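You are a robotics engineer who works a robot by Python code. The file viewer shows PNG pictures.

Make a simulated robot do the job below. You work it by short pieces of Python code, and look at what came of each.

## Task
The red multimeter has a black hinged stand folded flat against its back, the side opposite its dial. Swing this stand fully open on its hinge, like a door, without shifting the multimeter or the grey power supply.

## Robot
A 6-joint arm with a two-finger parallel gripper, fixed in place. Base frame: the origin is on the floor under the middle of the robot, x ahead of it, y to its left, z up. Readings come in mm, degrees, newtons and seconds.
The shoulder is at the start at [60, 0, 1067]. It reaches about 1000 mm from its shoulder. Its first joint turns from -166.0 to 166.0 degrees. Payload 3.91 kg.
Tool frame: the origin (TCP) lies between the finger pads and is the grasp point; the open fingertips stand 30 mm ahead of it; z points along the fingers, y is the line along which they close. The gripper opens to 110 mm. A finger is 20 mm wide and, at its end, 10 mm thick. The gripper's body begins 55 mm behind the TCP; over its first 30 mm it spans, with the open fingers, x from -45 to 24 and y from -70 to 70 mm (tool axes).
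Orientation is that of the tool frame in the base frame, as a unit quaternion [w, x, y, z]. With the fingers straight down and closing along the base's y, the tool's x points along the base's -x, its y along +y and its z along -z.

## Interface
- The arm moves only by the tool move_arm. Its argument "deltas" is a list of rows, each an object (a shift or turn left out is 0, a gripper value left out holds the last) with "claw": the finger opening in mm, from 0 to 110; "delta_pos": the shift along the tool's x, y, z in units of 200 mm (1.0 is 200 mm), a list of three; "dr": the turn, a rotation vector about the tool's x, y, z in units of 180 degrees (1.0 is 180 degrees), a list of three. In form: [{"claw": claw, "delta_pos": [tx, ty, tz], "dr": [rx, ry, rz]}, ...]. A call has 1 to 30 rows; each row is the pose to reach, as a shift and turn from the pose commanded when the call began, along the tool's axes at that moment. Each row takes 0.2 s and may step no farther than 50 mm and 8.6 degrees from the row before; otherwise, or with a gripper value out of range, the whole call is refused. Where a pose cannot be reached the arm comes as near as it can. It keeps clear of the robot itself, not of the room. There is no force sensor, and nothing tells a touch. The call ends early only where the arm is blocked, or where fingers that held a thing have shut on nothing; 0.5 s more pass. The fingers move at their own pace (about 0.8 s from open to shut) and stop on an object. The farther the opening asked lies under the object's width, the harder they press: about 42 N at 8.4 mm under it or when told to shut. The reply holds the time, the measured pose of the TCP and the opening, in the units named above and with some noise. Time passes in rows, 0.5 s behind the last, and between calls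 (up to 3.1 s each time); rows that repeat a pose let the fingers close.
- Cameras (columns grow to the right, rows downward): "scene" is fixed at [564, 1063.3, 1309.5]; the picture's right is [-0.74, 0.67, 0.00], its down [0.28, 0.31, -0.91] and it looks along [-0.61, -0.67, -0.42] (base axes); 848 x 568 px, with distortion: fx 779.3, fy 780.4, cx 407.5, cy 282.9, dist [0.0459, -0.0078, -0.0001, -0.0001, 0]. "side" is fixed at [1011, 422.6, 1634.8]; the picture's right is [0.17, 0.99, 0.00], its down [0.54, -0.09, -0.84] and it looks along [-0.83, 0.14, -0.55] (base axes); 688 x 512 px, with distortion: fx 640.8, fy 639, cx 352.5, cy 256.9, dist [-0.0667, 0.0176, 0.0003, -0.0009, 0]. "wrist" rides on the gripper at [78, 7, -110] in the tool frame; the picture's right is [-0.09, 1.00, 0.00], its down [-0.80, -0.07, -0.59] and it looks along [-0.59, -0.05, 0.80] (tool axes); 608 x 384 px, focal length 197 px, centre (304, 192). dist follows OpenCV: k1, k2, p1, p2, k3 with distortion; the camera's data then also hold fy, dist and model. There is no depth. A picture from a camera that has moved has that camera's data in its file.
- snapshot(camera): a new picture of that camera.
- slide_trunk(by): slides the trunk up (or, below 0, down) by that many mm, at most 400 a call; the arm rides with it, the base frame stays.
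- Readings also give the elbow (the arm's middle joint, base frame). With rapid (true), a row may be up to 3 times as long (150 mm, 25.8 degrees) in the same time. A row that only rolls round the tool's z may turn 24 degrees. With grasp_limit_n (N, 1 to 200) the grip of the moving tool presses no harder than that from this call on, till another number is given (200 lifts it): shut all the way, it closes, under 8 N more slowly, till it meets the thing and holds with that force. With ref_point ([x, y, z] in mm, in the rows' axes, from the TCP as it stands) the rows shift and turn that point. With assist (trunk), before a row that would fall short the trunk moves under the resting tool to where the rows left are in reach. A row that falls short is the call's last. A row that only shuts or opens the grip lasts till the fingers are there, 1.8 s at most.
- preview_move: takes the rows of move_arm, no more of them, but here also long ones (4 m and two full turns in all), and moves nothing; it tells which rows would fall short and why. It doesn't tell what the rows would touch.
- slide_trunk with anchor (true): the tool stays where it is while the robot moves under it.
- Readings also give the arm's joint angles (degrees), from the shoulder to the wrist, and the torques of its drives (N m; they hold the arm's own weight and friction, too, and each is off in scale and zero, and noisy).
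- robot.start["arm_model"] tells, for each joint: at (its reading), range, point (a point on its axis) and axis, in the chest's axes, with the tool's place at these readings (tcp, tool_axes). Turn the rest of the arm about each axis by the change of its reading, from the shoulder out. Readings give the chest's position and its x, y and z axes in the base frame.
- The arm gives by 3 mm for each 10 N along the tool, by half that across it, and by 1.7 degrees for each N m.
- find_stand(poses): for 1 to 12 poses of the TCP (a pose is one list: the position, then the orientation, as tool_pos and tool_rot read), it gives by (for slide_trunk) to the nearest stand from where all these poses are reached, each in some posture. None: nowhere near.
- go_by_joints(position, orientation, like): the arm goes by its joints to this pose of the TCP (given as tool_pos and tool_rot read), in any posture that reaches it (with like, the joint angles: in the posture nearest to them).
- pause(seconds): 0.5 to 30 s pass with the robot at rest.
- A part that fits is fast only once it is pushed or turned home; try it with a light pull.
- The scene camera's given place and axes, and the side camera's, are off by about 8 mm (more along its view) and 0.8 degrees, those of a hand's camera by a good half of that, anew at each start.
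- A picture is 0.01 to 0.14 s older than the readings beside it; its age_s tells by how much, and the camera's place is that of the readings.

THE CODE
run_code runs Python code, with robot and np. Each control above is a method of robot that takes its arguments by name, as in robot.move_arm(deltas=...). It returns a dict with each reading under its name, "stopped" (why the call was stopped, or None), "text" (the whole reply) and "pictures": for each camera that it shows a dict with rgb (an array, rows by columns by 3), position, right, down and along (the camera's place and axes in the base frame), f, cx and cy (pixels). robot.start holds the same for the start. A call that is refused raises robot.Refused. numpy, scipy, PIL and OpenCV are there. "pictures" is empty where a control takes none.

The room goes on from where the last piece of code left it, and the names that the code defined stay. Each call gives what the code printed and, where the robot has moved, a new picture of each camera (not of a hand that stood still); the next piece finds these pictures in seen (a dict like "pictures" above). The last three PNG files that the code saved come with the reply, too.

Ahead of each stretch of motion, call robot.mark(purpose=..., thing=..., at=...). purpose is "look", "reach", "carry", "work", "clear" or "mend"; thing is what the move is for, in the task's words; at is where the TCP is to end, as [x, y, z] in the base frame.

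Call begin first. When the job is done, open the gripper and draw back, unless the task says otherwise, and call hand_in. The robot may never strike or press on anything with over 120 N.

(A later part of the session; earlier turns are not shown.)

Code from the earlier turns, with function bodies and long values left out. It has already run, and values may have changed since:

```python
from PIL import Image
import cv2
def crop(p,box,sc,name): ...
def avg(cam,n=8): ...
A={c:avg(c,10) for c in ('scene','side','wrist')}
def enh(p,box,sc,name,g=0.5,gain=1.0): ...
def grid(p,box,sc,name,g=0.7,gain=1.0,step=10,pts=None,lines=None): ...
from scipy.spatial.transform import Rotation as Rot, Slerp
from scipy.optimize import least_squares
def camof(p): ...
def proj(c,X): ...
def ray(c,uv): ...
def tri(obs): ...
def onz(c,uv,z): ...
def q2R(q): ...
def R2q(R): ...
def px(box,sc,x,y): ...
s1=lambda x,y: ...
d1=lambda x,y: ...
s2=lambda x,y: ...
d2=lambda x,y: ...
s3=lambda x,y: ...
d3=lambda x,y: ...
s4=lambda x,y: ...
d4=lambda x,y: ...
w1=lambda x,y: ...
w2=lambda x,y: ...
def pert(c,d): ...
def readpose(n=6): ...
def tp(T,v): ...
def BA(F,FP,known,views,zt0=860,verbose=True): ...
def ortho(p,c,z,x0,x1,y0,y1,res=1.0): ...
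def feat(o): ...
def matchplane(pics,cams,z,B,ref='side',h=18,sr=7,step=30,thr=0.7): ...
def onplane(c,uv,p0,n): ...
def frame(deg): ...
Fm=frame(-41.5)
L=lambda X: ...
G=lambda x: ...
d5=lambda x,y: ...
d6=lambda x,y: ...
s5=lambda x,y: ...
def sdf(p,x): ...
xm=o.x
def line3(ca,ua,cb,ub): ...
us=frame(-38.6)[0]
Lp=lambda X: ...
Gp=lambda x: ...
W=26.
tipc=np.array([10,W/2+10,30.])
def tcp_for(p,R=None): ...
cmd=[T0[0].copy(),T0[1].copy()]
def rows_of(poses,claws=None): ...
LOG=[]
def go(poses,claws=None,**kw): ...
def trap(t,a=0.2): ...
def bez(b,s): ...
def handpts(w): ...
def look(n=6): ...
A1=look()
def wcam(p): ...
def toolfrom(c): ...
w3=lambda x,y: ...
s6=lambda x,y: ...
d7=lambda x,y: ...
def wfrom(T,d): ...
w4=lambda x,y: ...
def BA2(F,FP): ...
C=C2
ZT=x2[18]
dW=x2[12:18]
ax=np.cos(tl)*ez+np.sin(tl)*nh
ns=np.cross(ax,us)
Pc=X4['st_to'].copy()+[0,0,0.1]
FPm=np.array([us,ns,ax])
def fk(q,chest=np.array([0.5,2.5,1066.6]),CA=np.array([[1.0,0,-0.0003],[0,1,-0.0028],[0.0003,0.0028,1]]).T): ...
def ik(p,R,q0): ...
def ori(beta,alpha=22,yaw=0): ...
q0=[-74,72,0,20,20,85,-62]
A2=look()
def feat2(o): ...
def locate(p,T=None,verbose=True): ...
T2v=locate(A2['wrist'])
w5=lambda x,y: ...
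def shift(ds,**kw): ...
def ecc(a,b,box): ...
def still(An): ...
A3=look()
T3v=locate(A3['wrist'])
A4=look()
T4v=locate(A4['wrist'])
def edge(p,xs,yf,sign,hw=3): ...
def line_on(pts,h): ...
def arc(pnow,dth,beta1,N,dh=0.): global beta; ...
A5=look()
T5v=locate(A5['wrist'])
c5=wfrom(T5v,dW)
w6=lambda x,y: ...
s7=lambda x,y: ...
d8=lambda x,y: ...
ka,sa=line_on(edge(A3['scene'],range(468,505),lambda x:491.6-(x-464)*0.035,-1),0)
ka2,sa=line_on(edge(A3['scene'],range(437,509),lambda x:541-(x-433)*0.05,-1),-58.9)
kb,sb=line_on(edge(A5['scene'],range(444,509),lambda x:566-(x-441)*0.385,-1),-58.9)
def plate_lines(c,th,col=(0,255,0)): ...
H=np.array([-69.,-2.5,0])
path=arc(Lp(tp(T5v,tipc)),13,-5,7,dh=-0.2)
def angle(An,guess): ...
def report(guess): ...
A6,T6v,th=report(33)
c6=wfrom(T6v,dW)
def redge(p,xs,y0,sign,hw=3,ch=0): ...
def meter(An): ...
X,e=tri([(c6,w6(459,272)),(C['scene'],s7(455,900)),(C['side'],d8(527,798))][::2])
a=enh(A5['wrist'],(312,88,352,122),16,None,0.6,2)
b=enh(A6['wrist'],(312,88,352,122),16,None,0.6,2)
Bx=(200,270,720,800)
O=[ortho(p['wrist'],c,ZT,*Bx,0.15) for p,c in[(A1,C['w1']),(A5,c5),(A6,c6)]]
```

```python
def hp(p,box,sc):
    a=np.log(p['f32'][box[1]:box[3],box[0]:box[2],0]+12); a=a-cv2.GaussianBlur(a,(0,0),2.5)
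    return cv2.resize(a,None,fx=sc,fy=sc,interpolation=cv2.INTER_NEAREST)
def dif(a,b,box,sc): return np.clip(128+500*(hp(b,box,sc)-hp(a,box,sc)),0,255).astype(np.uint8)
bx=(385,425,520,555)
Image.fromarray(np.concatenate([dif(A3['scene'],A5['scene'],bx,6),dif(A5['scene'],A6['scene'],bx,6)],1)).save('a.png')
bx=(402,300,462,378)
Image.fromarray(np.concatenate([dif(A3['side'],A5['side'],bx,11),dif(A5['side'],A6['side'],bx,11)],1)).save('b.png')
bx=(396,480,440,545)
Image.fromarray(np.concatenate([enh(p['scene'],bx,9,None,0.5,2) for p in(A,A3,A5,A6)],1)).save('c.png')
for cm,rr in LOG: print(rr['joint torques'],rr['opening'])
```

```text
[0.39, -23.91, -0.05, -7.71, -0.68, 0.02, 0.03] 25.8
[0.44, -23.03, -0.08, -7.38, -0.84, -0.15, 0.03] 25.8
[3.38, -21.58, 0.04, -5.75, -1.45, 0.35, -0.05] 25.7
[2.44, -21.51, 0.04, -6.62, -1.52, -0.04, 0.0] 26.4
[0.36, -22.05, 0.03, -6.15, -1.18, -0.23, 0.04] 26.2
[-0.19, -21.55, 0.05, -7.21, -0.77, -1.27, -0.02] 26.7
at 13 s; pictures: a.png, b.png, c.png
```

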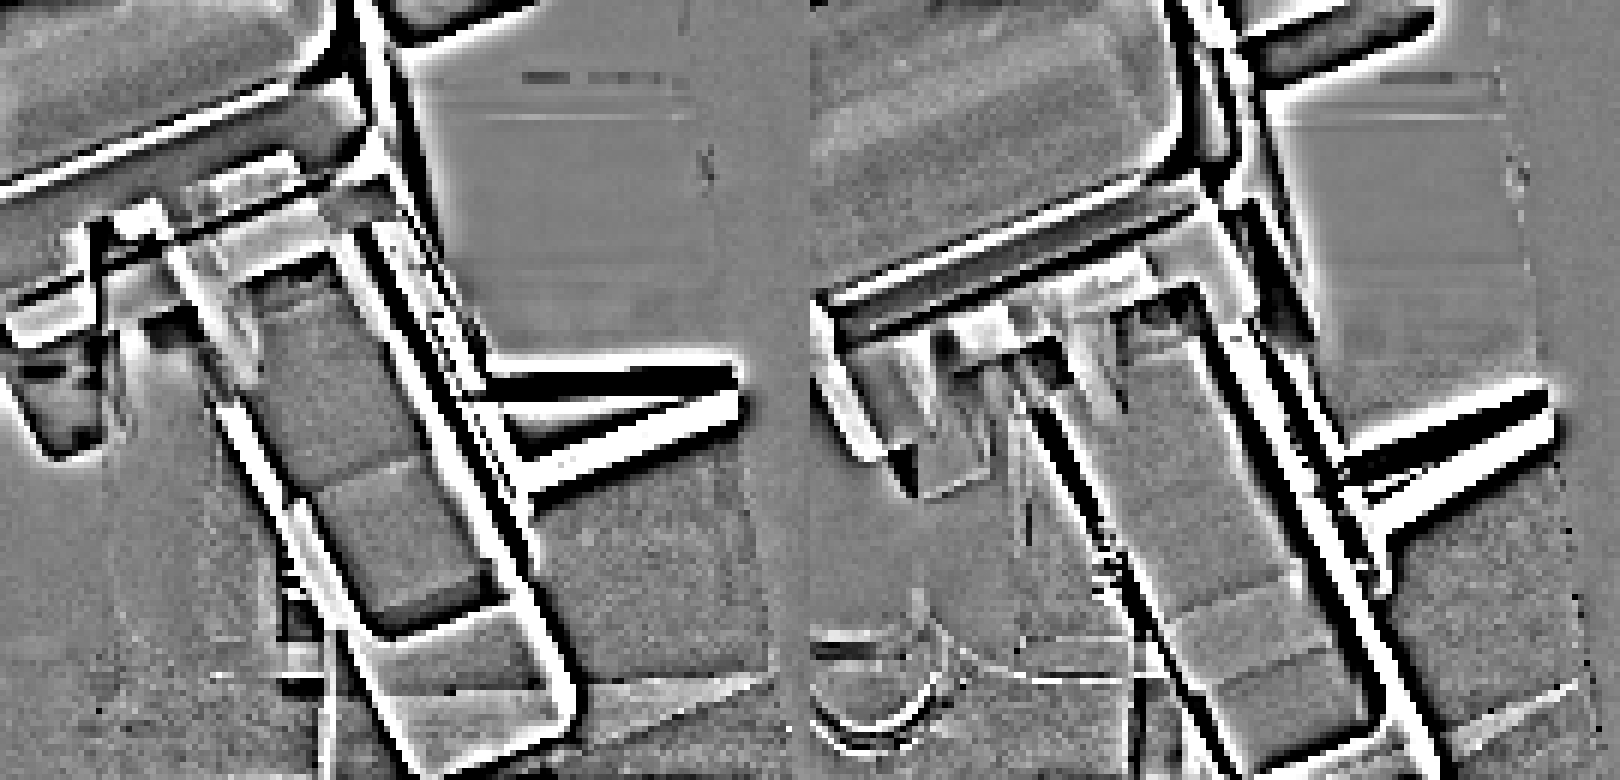

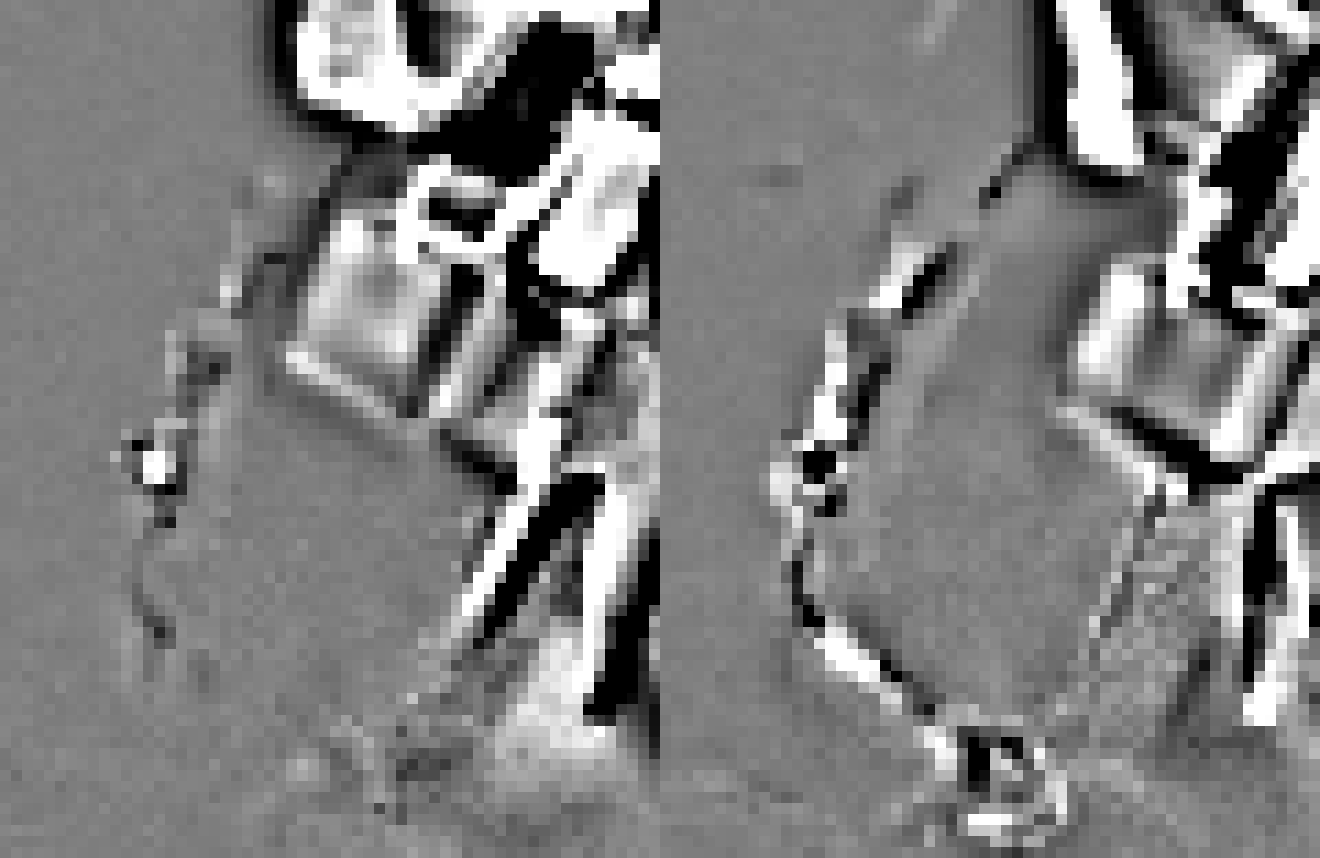

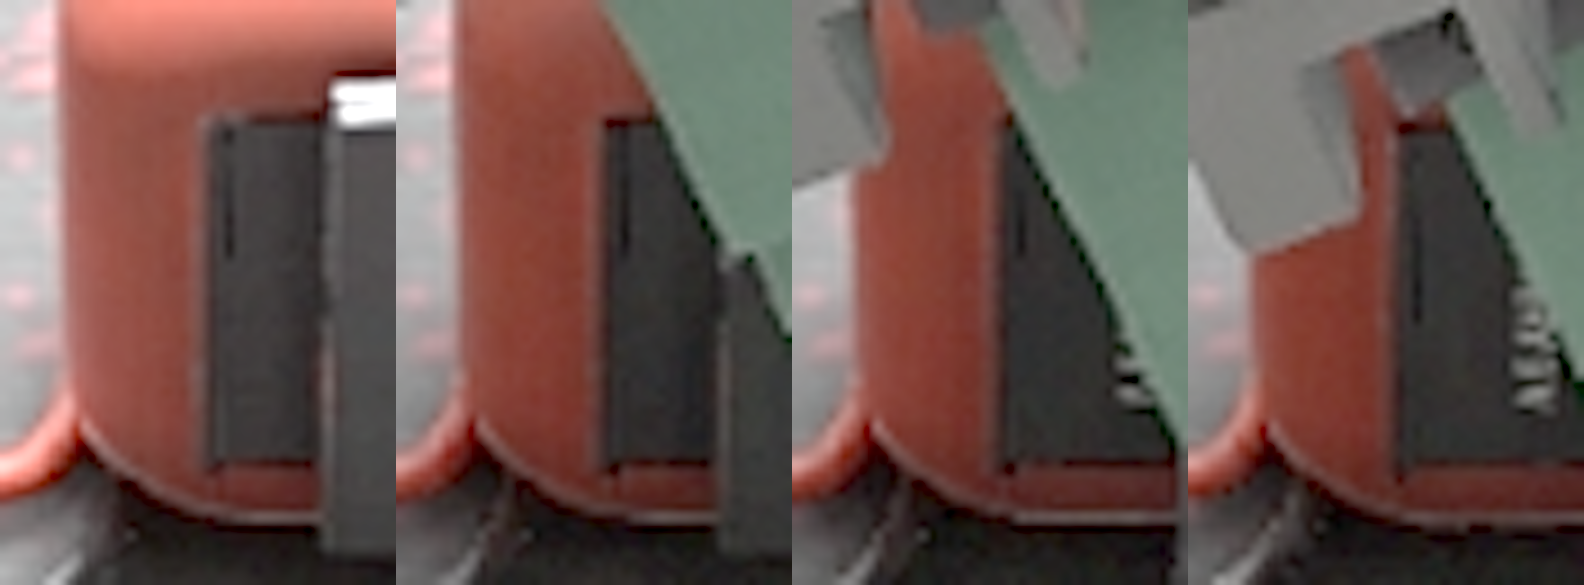

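```python
bx=(0,280,848,568)
Image.fromarray(dif(A5['scene'],A6['scene'],bx,2)).save('a.png')
for nm,b in[('red lead at foot',(375,522,400,540)),('black lead',(378,540,404,556)),('red lead 2',(320,500,360,535)),('pad corner',(412,520,430,543)),('psu screw',(494,440,512,462))]:
    print(nm,ecc(A3['scene'],A5['scene'],b),ecc(A5['scene'],A6['scene'],b))
for c,uvs in[(c5,[w6(438,262),w6(402,272)]),(c6,[w6(459,272),w6(425,293)])]:
    m=np.mean([Lp(onplane(c,uv,Gp((0,0,-58.4)),ax)) for uv in uvs],0)-H; print('bottom end',np.degrees(np.arctan2(m[1],m[0])),np.hypot(*m[:2]))
kb,sb=line_on(edge(A6['scene'],range(484,505),lambda x:514-(x-481)*0.64,-1),0); print('top',np.degrees(np.arctan(kb[0])),kb[1],sb)
# the meter's end face in the two wrist views, drawn on the same plane
def onface(p,c):
    nn,hh=np.meshgrid(np.arange(-75,10,0.12),np.arange(25,-85,-0.12)); X=Gp(np.stack([np.full(nn.shape,12.),nn,hh],-1)); uv=proj(c,X).astype(np.float32)
    return np.clip((np.clip(cv2.remap(p['f32'],uv[...,0],uv[...,1],cv2.INTER_CUBIC)*1.5,0,255)/255)**0.6*255,0,255).astype(np.uint8)
Image.fromarray(np.concatenate([onface(A5['wrist'],c5),onface(A6['wrist'],c6)],1)).save('b.png')
```

```text
red lead at foot ([-0.019999999552965164, -0.009999999776482582], 0.998) ([0.10999999940395355, -0.3199999928474426], 0.978)
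black lead ([-0.05000000074505806, -0.019999999552965164], 0.996) ([0.03999999910593033, -0.4000000059604645], 0.949)
red lead 2 ([-0.029999999329447746, -0.019999999552965164], 1.0) ([-0.05000000074505806, 0.15000000596046448], 0.996)
pad corner ([-0.10999999940395355, -0.03999999910593033], 0.993) ([-0.019999999552965164, 0.18000000715255737], 0.997)
psu screw ([-0.029999999329447746, 0.0], 0.999) ([0.10999999940395355, 0.009999999776482582], 0.998)
bottom end 20.06577505996298 68.76142822752387
bottom end 30.933496363129148 68.49934450479641
top 32.44929972015509 42.059810728286955 0.5964412996142007
at 13 s; pictures: a.png, b.png
```

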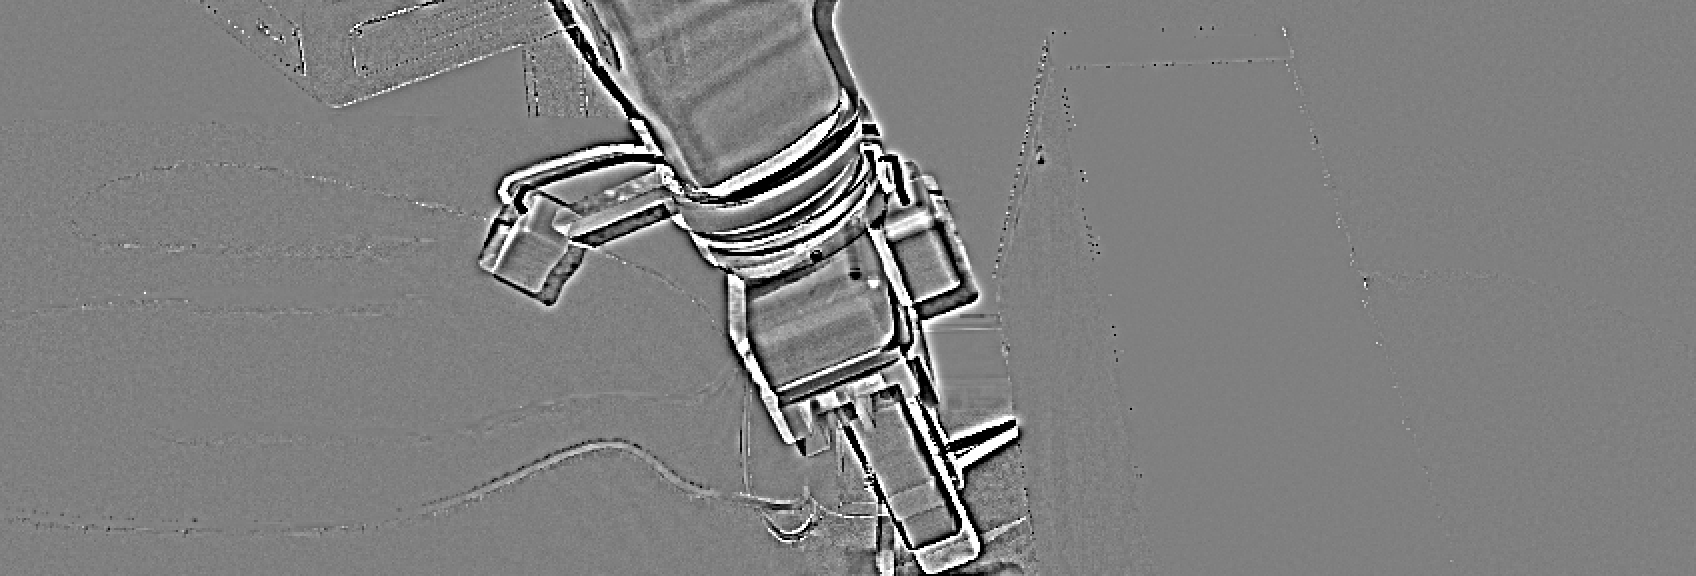

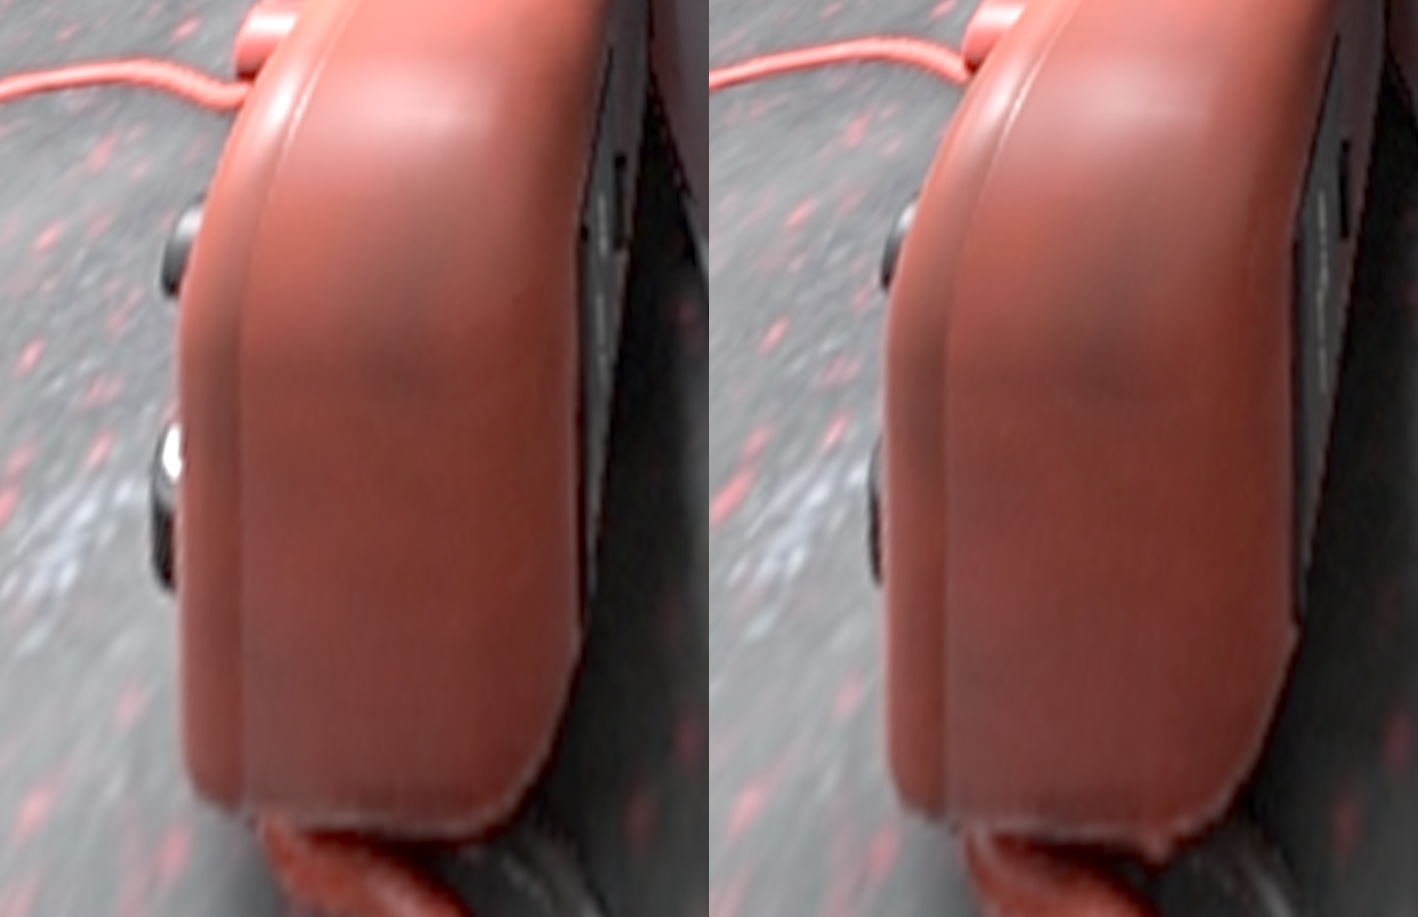

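```python
robot.mark(purpose='clear',thing='black hinged stand',at=(cmd[0]+np.array([1.2,-2.4,7])@FPm).tolist())
r=shift([(0.5,-1,1.5),(0.9,-1.9,4.2),(1.2,-2.4,7)])
A7,T7v,th=report(31); c7=wfrom(T7v,dW)
print(np.array(meter(A7)))
for nm,b in[('red lead at foot',(375,522,400,540)),('black lead',(378,540,404,556)),('red lead 2',(320,500,360,535)),('pad corner',(412,520,430,543)),('psu screw',(494,440,512,462))]:
    print(nm,ecc(A5['scene'],A7['scene'],b))
for b in[(408,322,428,350),(420,312,434,326)]: print('side plugs',ecc(A5['side'],A7['side'],b))
Bx=(215,255,740,780)
O=[ortho(p['wrist'],c,ZT,*Bx,0.07) for p,c in[(A6,c6),(A7,c7)]]
Image.fromarray(np.concatenate([np.clip((np.clip(o*2,0,255)/255)**0.6*255,0,255).astype(np.uint8) for o in O],1)).save('c.png')
```

```text
stopped None pos [247.5, 783.6, 957.4] err(plate axes) [-0.44 -0.44 -1.2 ] rot err [0.14 0.17 0.06] open 26.3
 q [-76.5, 73.7, 0.0, 18.9, 18.3, 74.0, -69.0] tau [0.73, -23.62, 0.03, -7.36, -0.9, -0.38, 0.03] t 13.4 chest [0.1, 3.0, 1066.5]
n 124 rms 0.86 corner [-14.66  28.68   4.89]
meter foot scene (array([-0.32, -0.16]), 0.93)
meter foot side (array([0.66, 0.07]), 0.82)
psu top scene (array([0.13, 0.02]), 0.999)
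psu rear side (array([ 0.24, -0.14]), 0.992)
cmd corner [-13.79  29.68   5.9 ] finger angle 29.8 r 62.6 stand 31.2
[437.46 444.12 537.4  531.59]
red lead at foot ([0.009999999776482582, -0.33000001311302185], 0.977)
black lead ([0.05999999865889549, -0.4000000059604645], 0.942)
red lead 2 ([-0.019999999552965164, 0.15000000596046448], 0.996)
pad corner ([0.07000000029802322, 0.11999999731779099], 0.997)
psu screw ([0.1899999976158142, 0.009999999776482582], 0.995)
side plugs ([0.4699999988079071, -0.05999999865889549], 0.872)
side plugs ([0.33000001311302185, 0.05000000074505806], 0.924)
at 13 s; pictures: scene, wrist, side, a.png, b.png, c.png
```

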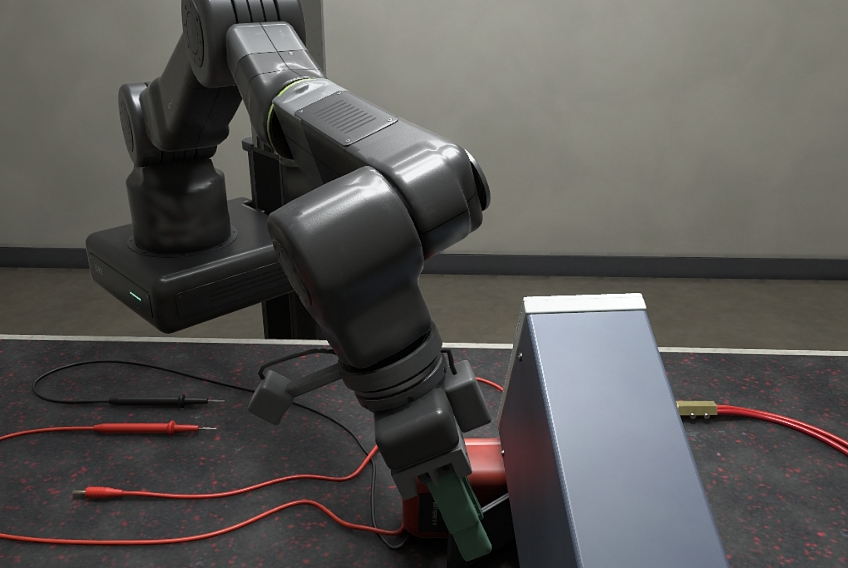

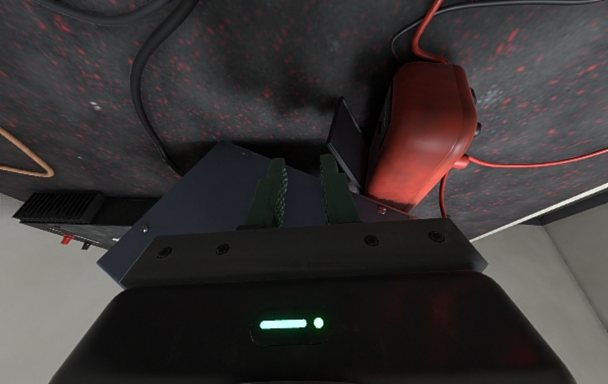

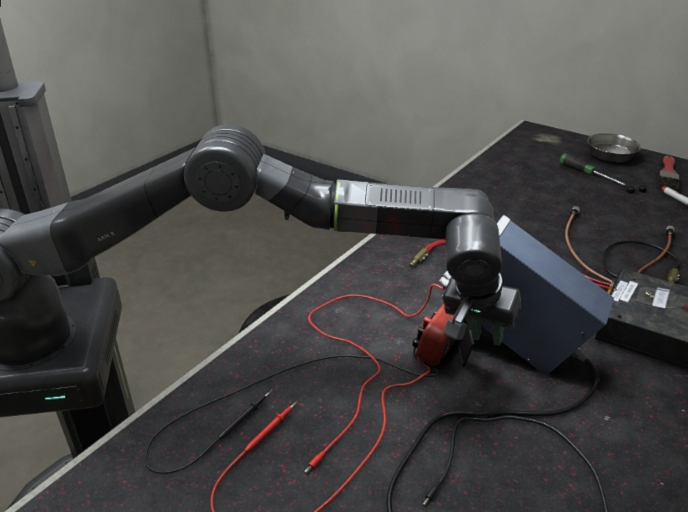

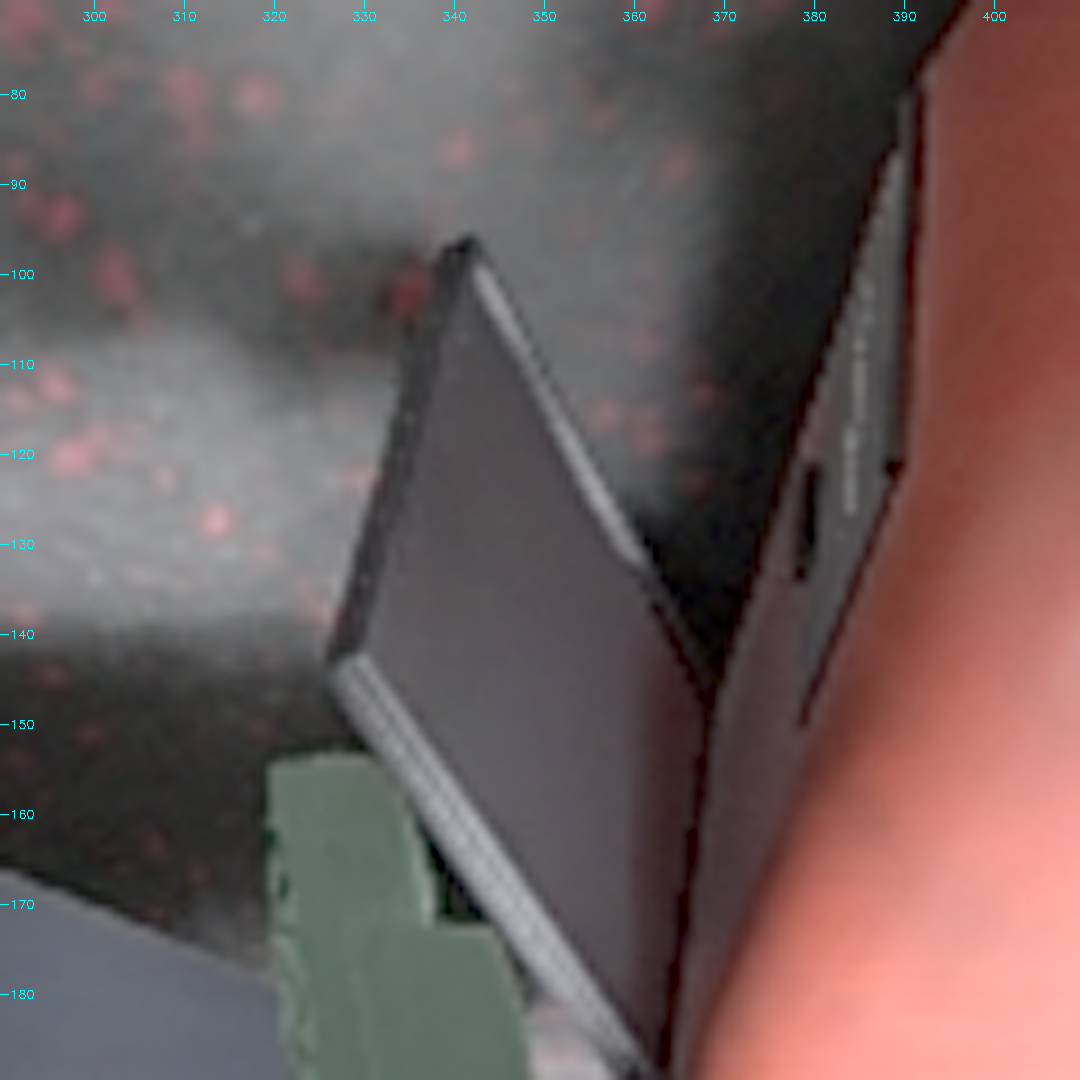

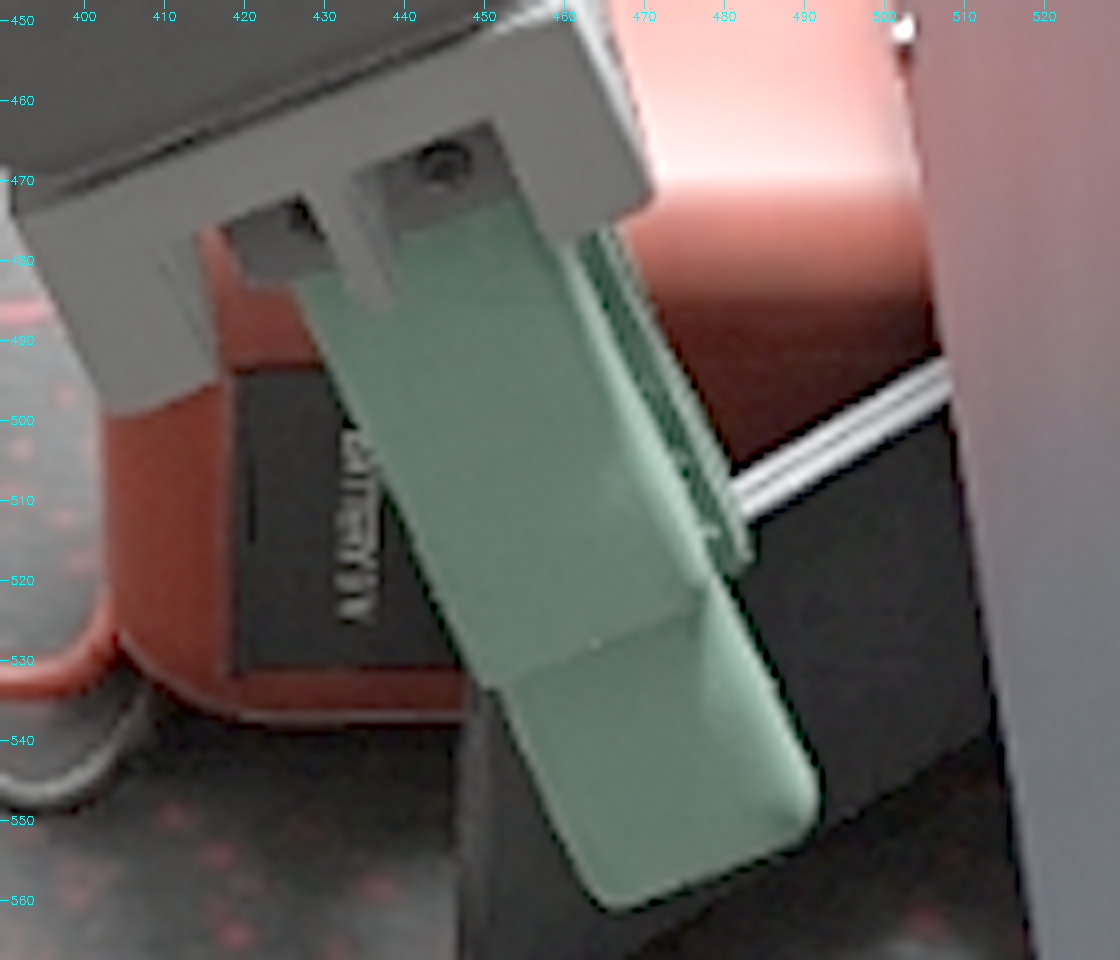

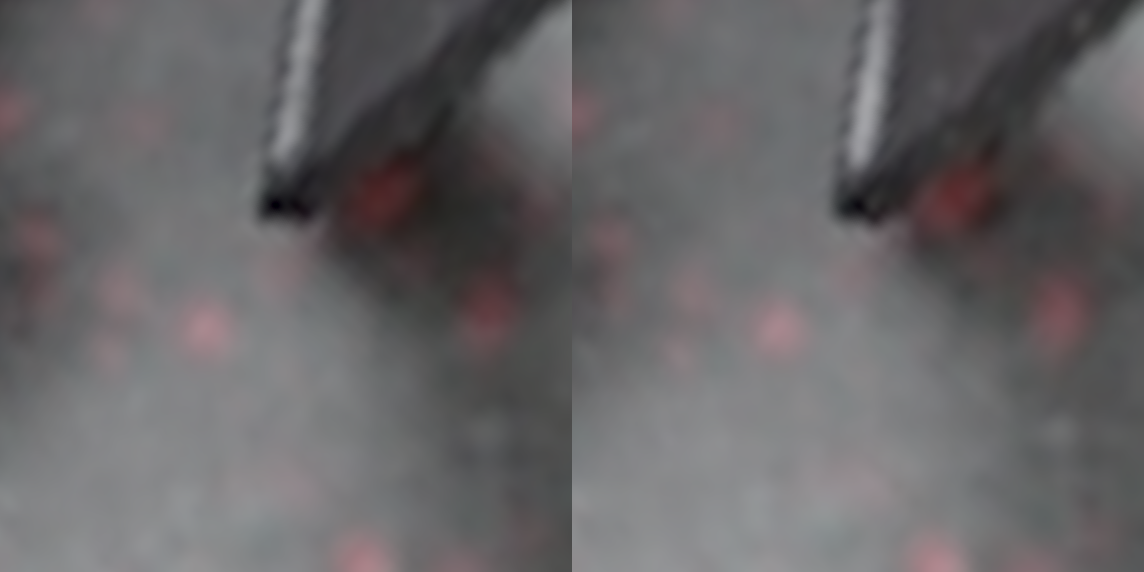

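```python
from scipy.ndimage import map_coordinates
def contour(p,box):
    a=p['f32']; g=(a[...,0]-a[...,1])
    m=np.zeros(g.shape,np.uint8); m[box[1]:box[3],box[0]:box[2]]=(g[box[1]:box[3],box[0]:box[2]]>18)
    m=cv2.morphologyEx(m,cv2.MORPH_OPEN,cv2.getStructuringElement(cv2.MORPH_ELLIPSE,(13,13)))
    cs,_=cv2.findContours(m,cv2.RETR_EXTERNAL,cv2.CHAIN_APPROX_NONE); k=max(cs,key=len)[:,0].astype(float); out=[]
    for i in range(0,len(k),2):
        t=k[(i+4)%len(k)]-k[i-4]; n=np.array([t[1],-t[0]]); n/=np.linalg.norm(n); s=np.arange(-4,4.01,0.1)
        v=map_coordinates(g,(k[i]+np.outer(s,n)).T[::-1],order=1)
        if v[0]>v[-1]: v=v[::-1]; n=-n
        if v[:10].max()>8 or v[-15:].mean()<28: continue
        th=0.5*(v[:10].mean()+v[55:65].mean()); j=np.argmax(v>th); out.append(k[i]+n*s[j])
    return np.array(out)
Om=np.array([226.0,737.0,ZT])
def rays(c,U):
    return np.array([c['t']+np.outer(np.arange(-110,60,1.0)+(G([-20,-25,40])-c['t'])@v,v) for v in [ray(c,u) for u in U]])
VW={'1':(A1,C['w1']),'2':(A2,wfrom(T2v,dW)),'3':(A3,wfrom(T3v,dW)),'4':(A4,wfrom(T4v,dW)),'5':(A5,c5),'6':(A6,c6),'7':(A7,c7)}
RR={}
for k,(p,c) in VW.items():
    U=contour(p['wrist'],(320,40,500,185)); U=U[U[:,1]<178]; Rr=rays(c,U); d=sdf(Rr,xm).min(1); RR[k]=Rr[np.abs(d)<3]
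allr=np.concatenate([RR[k] for k in '12345'])
xm2=least_squares(lambda x:np.r_[sdf(allr,x).min(1),(x-xm)/[1,1,1,1,1,1,1,1,1,1]*0.3],xm,loss='soft_l1',f_scale=0.3).x; print(xm2)
for k,Rr in RR.items():
    def f(x):
        piv=G([10,-30,40]); Q=(Rr-piv-np.array([0,x[0],x[1]])@Fm)@Rot.from_rotvec(-us*np.radians(x[2])).as_matrix()+piv
        return sdf(Q,xm2).min(1)
    s=least_squares(f,np.zeros(3),loss='soft_l1',f_scale=0.3); print(k,len(Rr),'foot dn,dz,lean',s.x,s.fun.std().round(2))
```

```text
[-39.98 -11.06  21.52 168.27 -12.44  42.32   0.79  79.9   18.67   8.39]
1 52 foot dn,dz,lean [-0.13 -0.28 -0.03] 0.36
2 73 foot dn,dz,lean [ 0.03  0.04 -0.18] 0.45
3 62 foot dn,dz,lean [-0.06  0.23  0.17] 0.61
4 47 foot dn,dz,lean [-0.02  0.01  0.06] 0.34
5 42 foot dn,dz,lean [0.18 0.11 0.02] 0.49
6 49 foot dn,dz,lean [0.79 0.73 0.66] 0.48
7 48 foot dn,dz,lean [0.87 0.97 0.61] 0.7
at 13 s; pictures: none, as the robot has not moved
```

```python
pushc=np.array([-10,W/2,30.])
def pol(r_,th,off,h): return Rot.from_euler('z',th,degrees=True).apply([r_,off,h])+H
pn=Lp(tp(T7v,pushc)); pe=pol(61,31,-3.0,-22); print(pn,pe)
b=[pn,pol(61,31,-13,pn[2]+3),pol(61,31,-8,2),pe]
N=9; ds=[bez(b,float(trap(i/N,0.25)))-pn for i in range(1,N+1)]
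def boxpts(lo,hi,st=2.):
    return np.stack(np.meshgrid(*[np.linspace(a,b_,max(2,int((b_-a)/st)+1)) for a,b_ in zip(lo,hi)]),-1).reshape(-1,3)
fing=np.concatenate([boxpts((-10,13,3),(10,23.7,30)),boxpts((-11,13,-55),(11,29,3)),boxpts((-10,-23.7,3),(10,-13,30)),boxpts((-11,-29,-55),(11,-13,3))])
body=boxpts((-45,-70,-85),(24,70,-55),4)
def plsdf(X,th):
    q=Rot.from_euler('z',-th,degrees=True).apply(Lp(X)-H)-[34.5,0,-29.2]; a=np.abs(q)-[34.7,2.5,29.4]; return (np.linalg.norm(np.maximum(a,0),axis=1)+np.minimum(a.max(1),0)).min()
pv=np.zeros(3)
for d in ds:
    for dd in((d+pv)/2,d):
        T=(T7v[0]+dd@FPm,T7v[1]); print(dd,'stand',plsdf(tp(T,fing),31).round(1),'meter',sdf(tp(T,fing),xm2).min().round(1),sdf(tp(T,body),xm2).min().round(1),'min u',Lp(tp(T,body))[:,0].min().round(1))
    pv=d
```

```text
[-33.24  36.08  14.88] [-15.17  26.35 -22.  ]
[ 1.11 -0.87  0.12] stand 4.7 meter 31.5 58.3 min u -33.1
[ 2.21 -1.74  0.24] stand 5.1 meter 30.9 58.8 min u -32.0
[ 5.05 -3.92  0.23] stand 6.2 meter 29.3 59.9 min u -29.2
[ 7.89 -6.11  0.23] stand 7.4 meter 27.8 60.9 min u -26.4
[10.91 -8.31 -0.71] stand 8.2 meter 25.7 61.2 min u -23.3
[ 13.94 -10.51  -1.64] stand 9.1 meter 23.4 61.5 min u -20.3
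[ 15.78 -11.68  -3.63] stand 8.8 meter 21.7 60.3 min u -18.5
[ 17.63 -12.84  -5.61] stand 8.6 meter 20.1 59.3 min u -16.6
[ 18.5  -13.16  -8.54] stand 7.0 meter 18.3 56.9 min u -15.7
[ 19.37 -13.47 -11.47] stand 5.4 meter 16.2 54.6 min u -14.9
[ 19.52 -13.15 -15.23] stand 4.2 meter 14.0 51.1 min u -14.7
[ 19.67 -12.82 -18.99] stand 4.0 meter 12.2 47.6 min u -14.6
[ 19.35 -12.1  -23.42] stand 3.2 meter 10.9 43.4 min u -14.9
[ 19.03 -11.38 -27.85] stand 2.4 meter 10.1 39.0 min u -15.2
[ 18.68 -10.77 -31.19] stand 1.7 meter 9.7 35.8 min u -15.6
[ 18.33 -10.16 -34.54] stand 1.0 meter 9.4 32.5 min u -15.9
[ 18.2   -9.95 -35.71] stand 0.7 meter 9.3 31.4 min u -16.0
[ 18.08  -9.74 -36.88] stand 0.5 meter 9.1 30.2 min u -16.2
at 13 s; pictures: none, as the robot has not moved
```

```python
pe=pol(61.5,31,-3.0,-34)
b=[pn,pol(61,31,-13,pn[2]+4),pol(61.5,31,-8,2),pe]
N=9; ds=[bez(b,float(trap(i/N,0.25)))-pn for i in range(1,N+1)]
cl=np.array([(plsdf(tp((T7v[0]+d@FPm,T7v[1]),fing),31),sdf(tp((T7v[0]+d@FPm,T7v[1]),np.r_[fing,body]),xm2).min()) for d in ds]); print(cl.T)
assert cl[:-2,0].min()>2 and cl[:,1].min()>5
robot.mark(purpose='work',thing='black hinged stand',at=(cmd[0]+ds[-1]@FPm).tolist())
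r=shift(ds)
def report2(guess):
    An=look(); T=locate(An['wrist'],verbose=False); c=wfrom(T,dW); still(An)
    f=lambda X:Rot.from_euler('z',-31,degrees=True).apply(Lp(X)-H)
    print('push corner',f(tp(T,pushc)),'cmd',f(tp(cmd,pushc)),'stand',angle(An,guess),'meter edges',np.array(meter(An)))
    grid(An['wrist'],(280,70,440,230),7,'a.png',0.5,1.5)
    grid(An['scene'],(390,448,530,568),8,'b.png',0.5,1.5)
    return An,T,c
A8,T8v,c8=report2(31)
```

```text
[[ 5.2   7.61  9.27  8.29  4.54  3.97  2.4   0.99  0.5 ]
 [30.97 28.02 23.45 20.06 15.03 10.48  8.16  6.64  6.07]]
stopped None pos [250.4, 756.0, 912.8] err(plate axes) [ 0.54 -1.43  0.04] rot err [ 0.11  0.18 -0.09] open 26.3
 q [-75.7, 71.9, 0.0, 30.0, 19.6, 65.4, -73.0] tau [0.44, -23.6, -0.05, -7.44, -0.86, -0.25, 0.03] t 15.7 chest [0.1, 2.8, 1066.6]
meter foot scene (array([-11.29,   3.21]), 0.556)
meter foot side (array([ 7.5 , 10.82]), 0.606)
psu top scene (array([0.12, 0.03]), 1.0)
psu rear side (array([ 0.16, -0.07]), 0.997)
push corner [ 61.95  -3.06 -33.01] cmd [ 62.83  -2.56 -32.96] stand 31.2 meter edges [437.45 444.11 537.21 531.87]
at 16 s; pictures: scene, wrist, side, a.png, b.png
```

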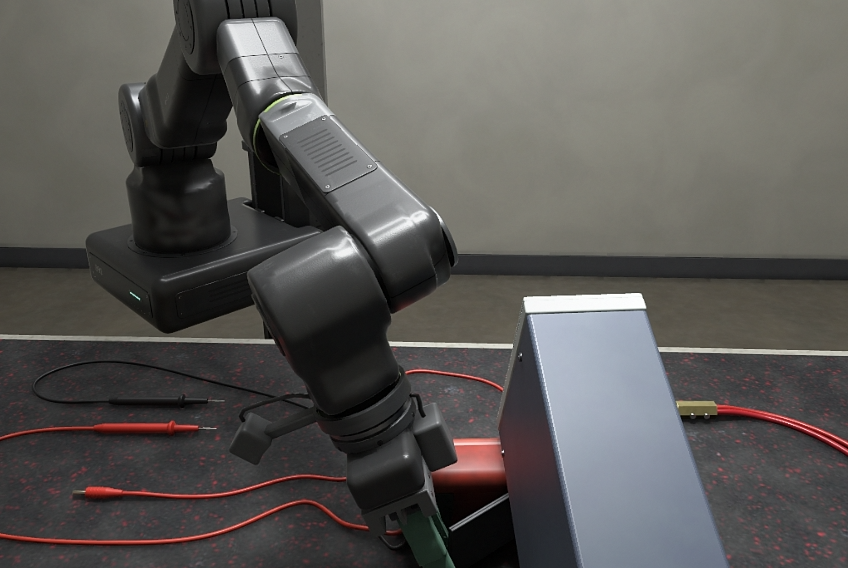

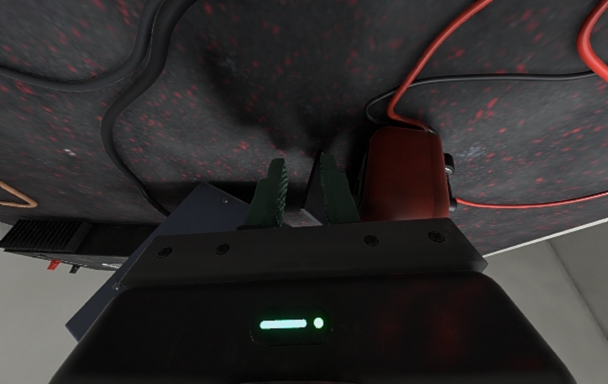

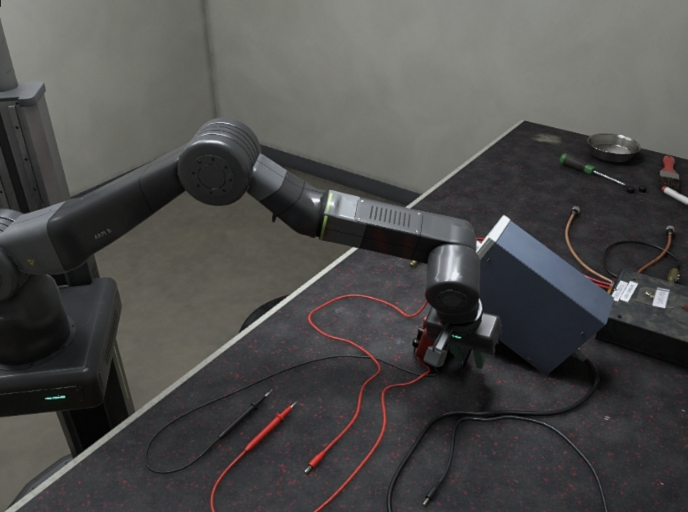

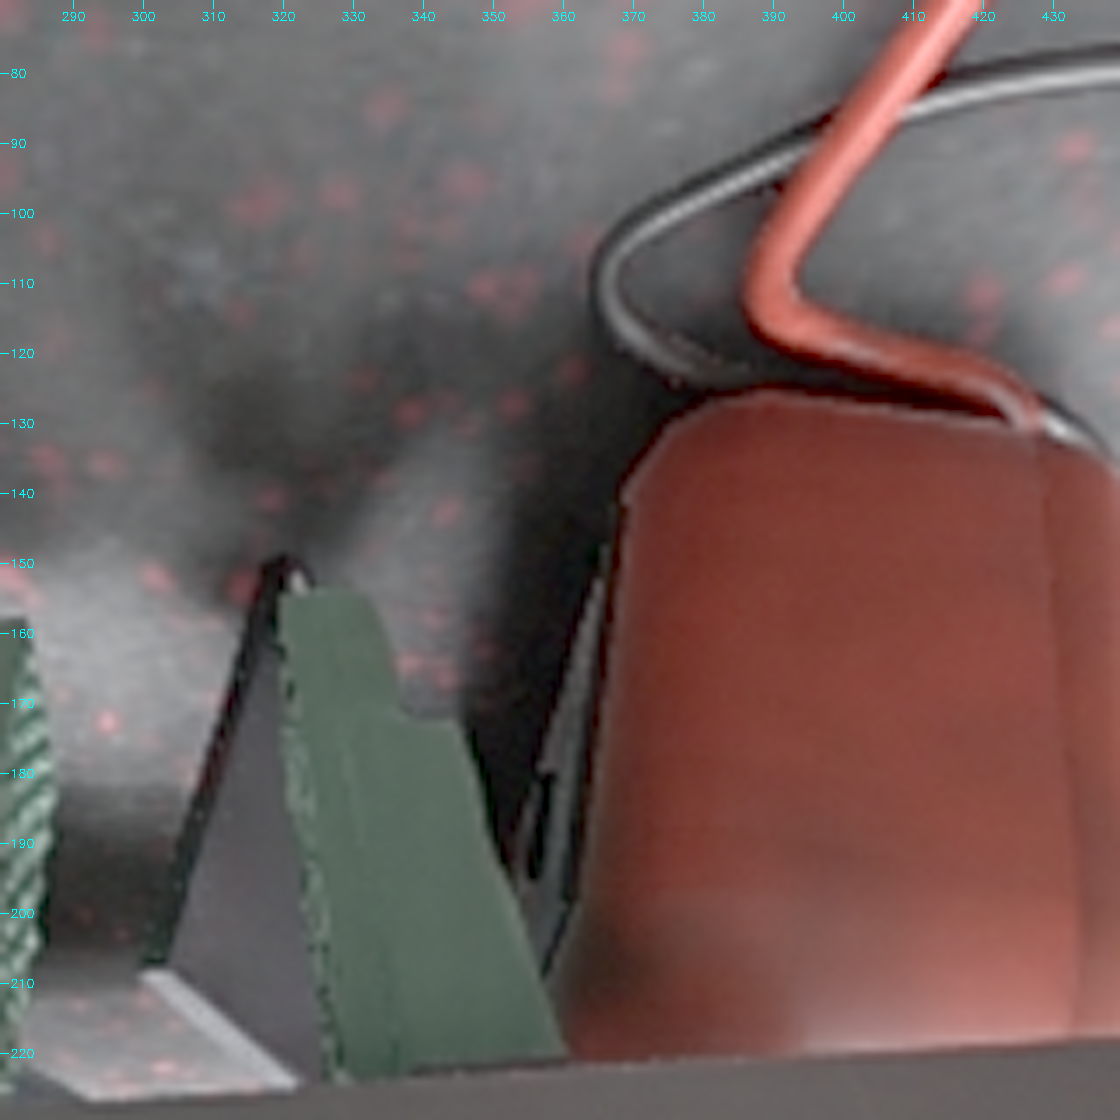

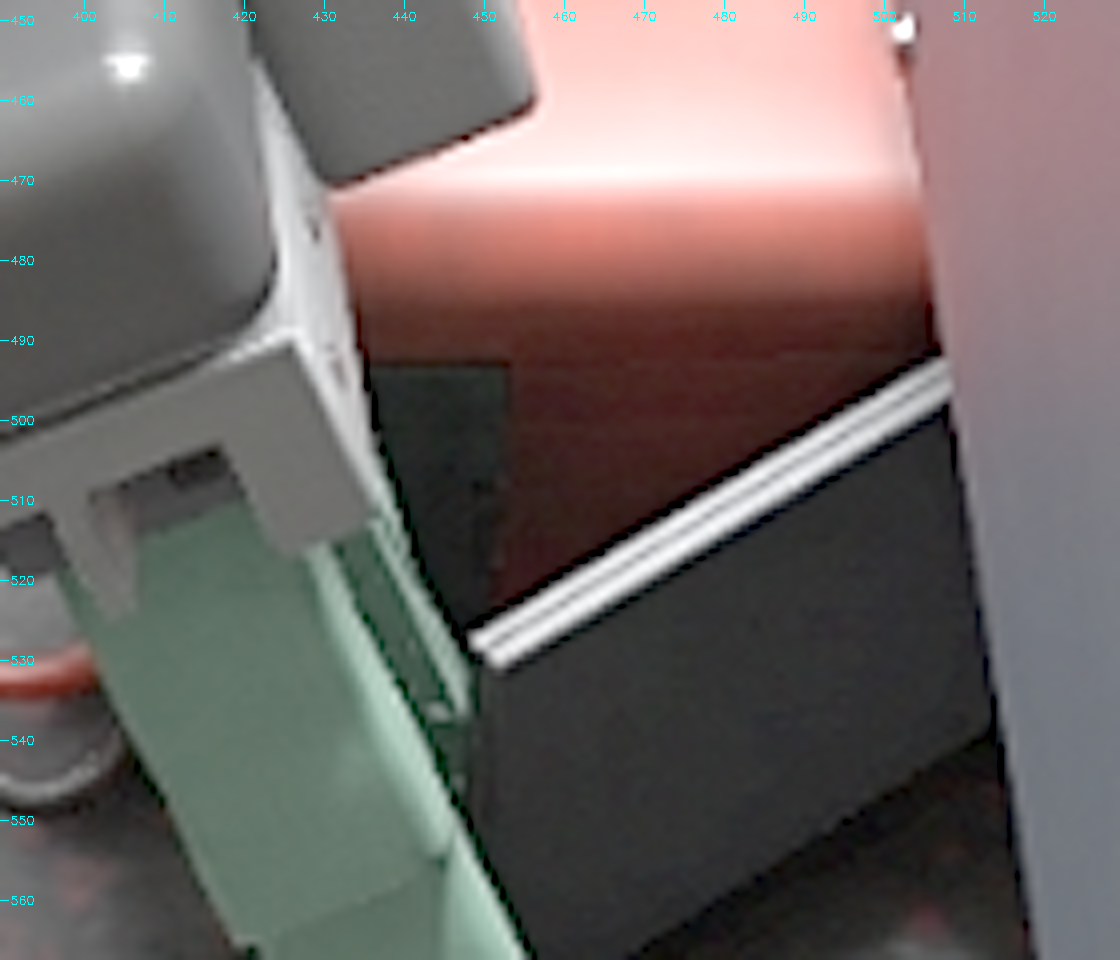

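```python
tg=np.array([-np.sin(np.radians(32)),np.cos(np.radians(32)),0.2])
r=shift([tg*1.2,tg*2.5,tg*3.5])
A9,T9v,c9=report2(32)
def planeimg(p,c,o,e1,e2,n1,n2,rs=0.15):
    a,b_=np.meshgrid(np.arange(0,n1,rs),np.arange(0,n2,rs)); X=Gp(np.array(o)+a[...,None]*np.array(e1)+b_[...,None]*np.array(e2)); uv=proj(c,X).astype(np.float32)
    return cv2.remap(p['f32'],uv[...,0],uv[...,1],cv2.INTER_CUBIC)
def footshift(pa,ca,pb,cb):
    ims=[planeimg(p,c,(14,-62,-35),(0,1,0),(0,0,-1),64,36) for p,c in((pa,ca),(pb,cb))]
    g=[cv2.GaussianBlur(np.clip(i[...,0]-i[...,1],0,30),(0,0),3) for i in ims]
    cc,M=cv2.findTransformECC(g[0],g[1],np.eye(2,3,dtype=np.float32),cv2.MOTION_TRANSLATION,(3,100,1e-6),None,1)
    print('foot dn,dh',M[:,2]*[0.15,-0.15],round(cc,3)); return ims
def standshift(pa,pb):
    print('stand top corner px',ecc(pa['scene'],pb['scene'],(449,515,475,536)),'pad top',[edge({'f32':np.stack([p['scene']['f32'][...,0]-p['scene']['f32'][...,1]]*3,-1)},range(444,451),lambda x:493,-1)[:,1].mean().round(2) for p in(pa,pb)])
ims=footshift(A8['wrist'],c8,A9['wrist'],c9); standshift(A8,A9)
Bx=(180,270,670,790)
O=[ortho(p['wrist'],c,ZT,*Bx,0.15) for p,c in[(A8,c8),(A9,c9)]]
Image.fromarray(np.concatenate([np.clip((np.clip(o*2,0,255)/255)**0.6*255,0,255).astype(np.uint8) for o in O],0)).save('c.png')
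```

```text
stopped None pos [250.8, 759.1, 913.2] err(plate axes) [ 0.77 -1.86  0.27] rot err [ 0.15  0.28 -0.1 ] open 26.1
 q [-75.7, 72.5, 0.0, 28.8, 19.5, 66.1, -72.8] tau [0.23, -23.24, 0.03, -8.04, -0.85, -0.67, 0.08] t 16.6 chest [0.1, 2.7, 1066.5]
meter foot scene (array([-8.09,  4.99]), 0.594)
meter foot side (array([ 9.12, 10.84]), 0.505)
psu top scene (array([0.14, 0.02]), 0.999)
psu rear side (array([ 0.17, -0.06]), 0.997)
push corner [ 62.25  -0.54 -32.64] cmd [ 62.77   0.94 -32.26] stand 31.3 meter edges [437.46 444.14 536.38 530.61]
foot dn,dh [ 0.06 -0.11] 0.995
stand top corner px ([0.18000000715255737, 0.009999999776482582], 0.999) pad top [np.float64(492.45), np.float64(492.46)]
at 17 s; pictures: scene, wrist, side, a.png, b.png, c.png
```

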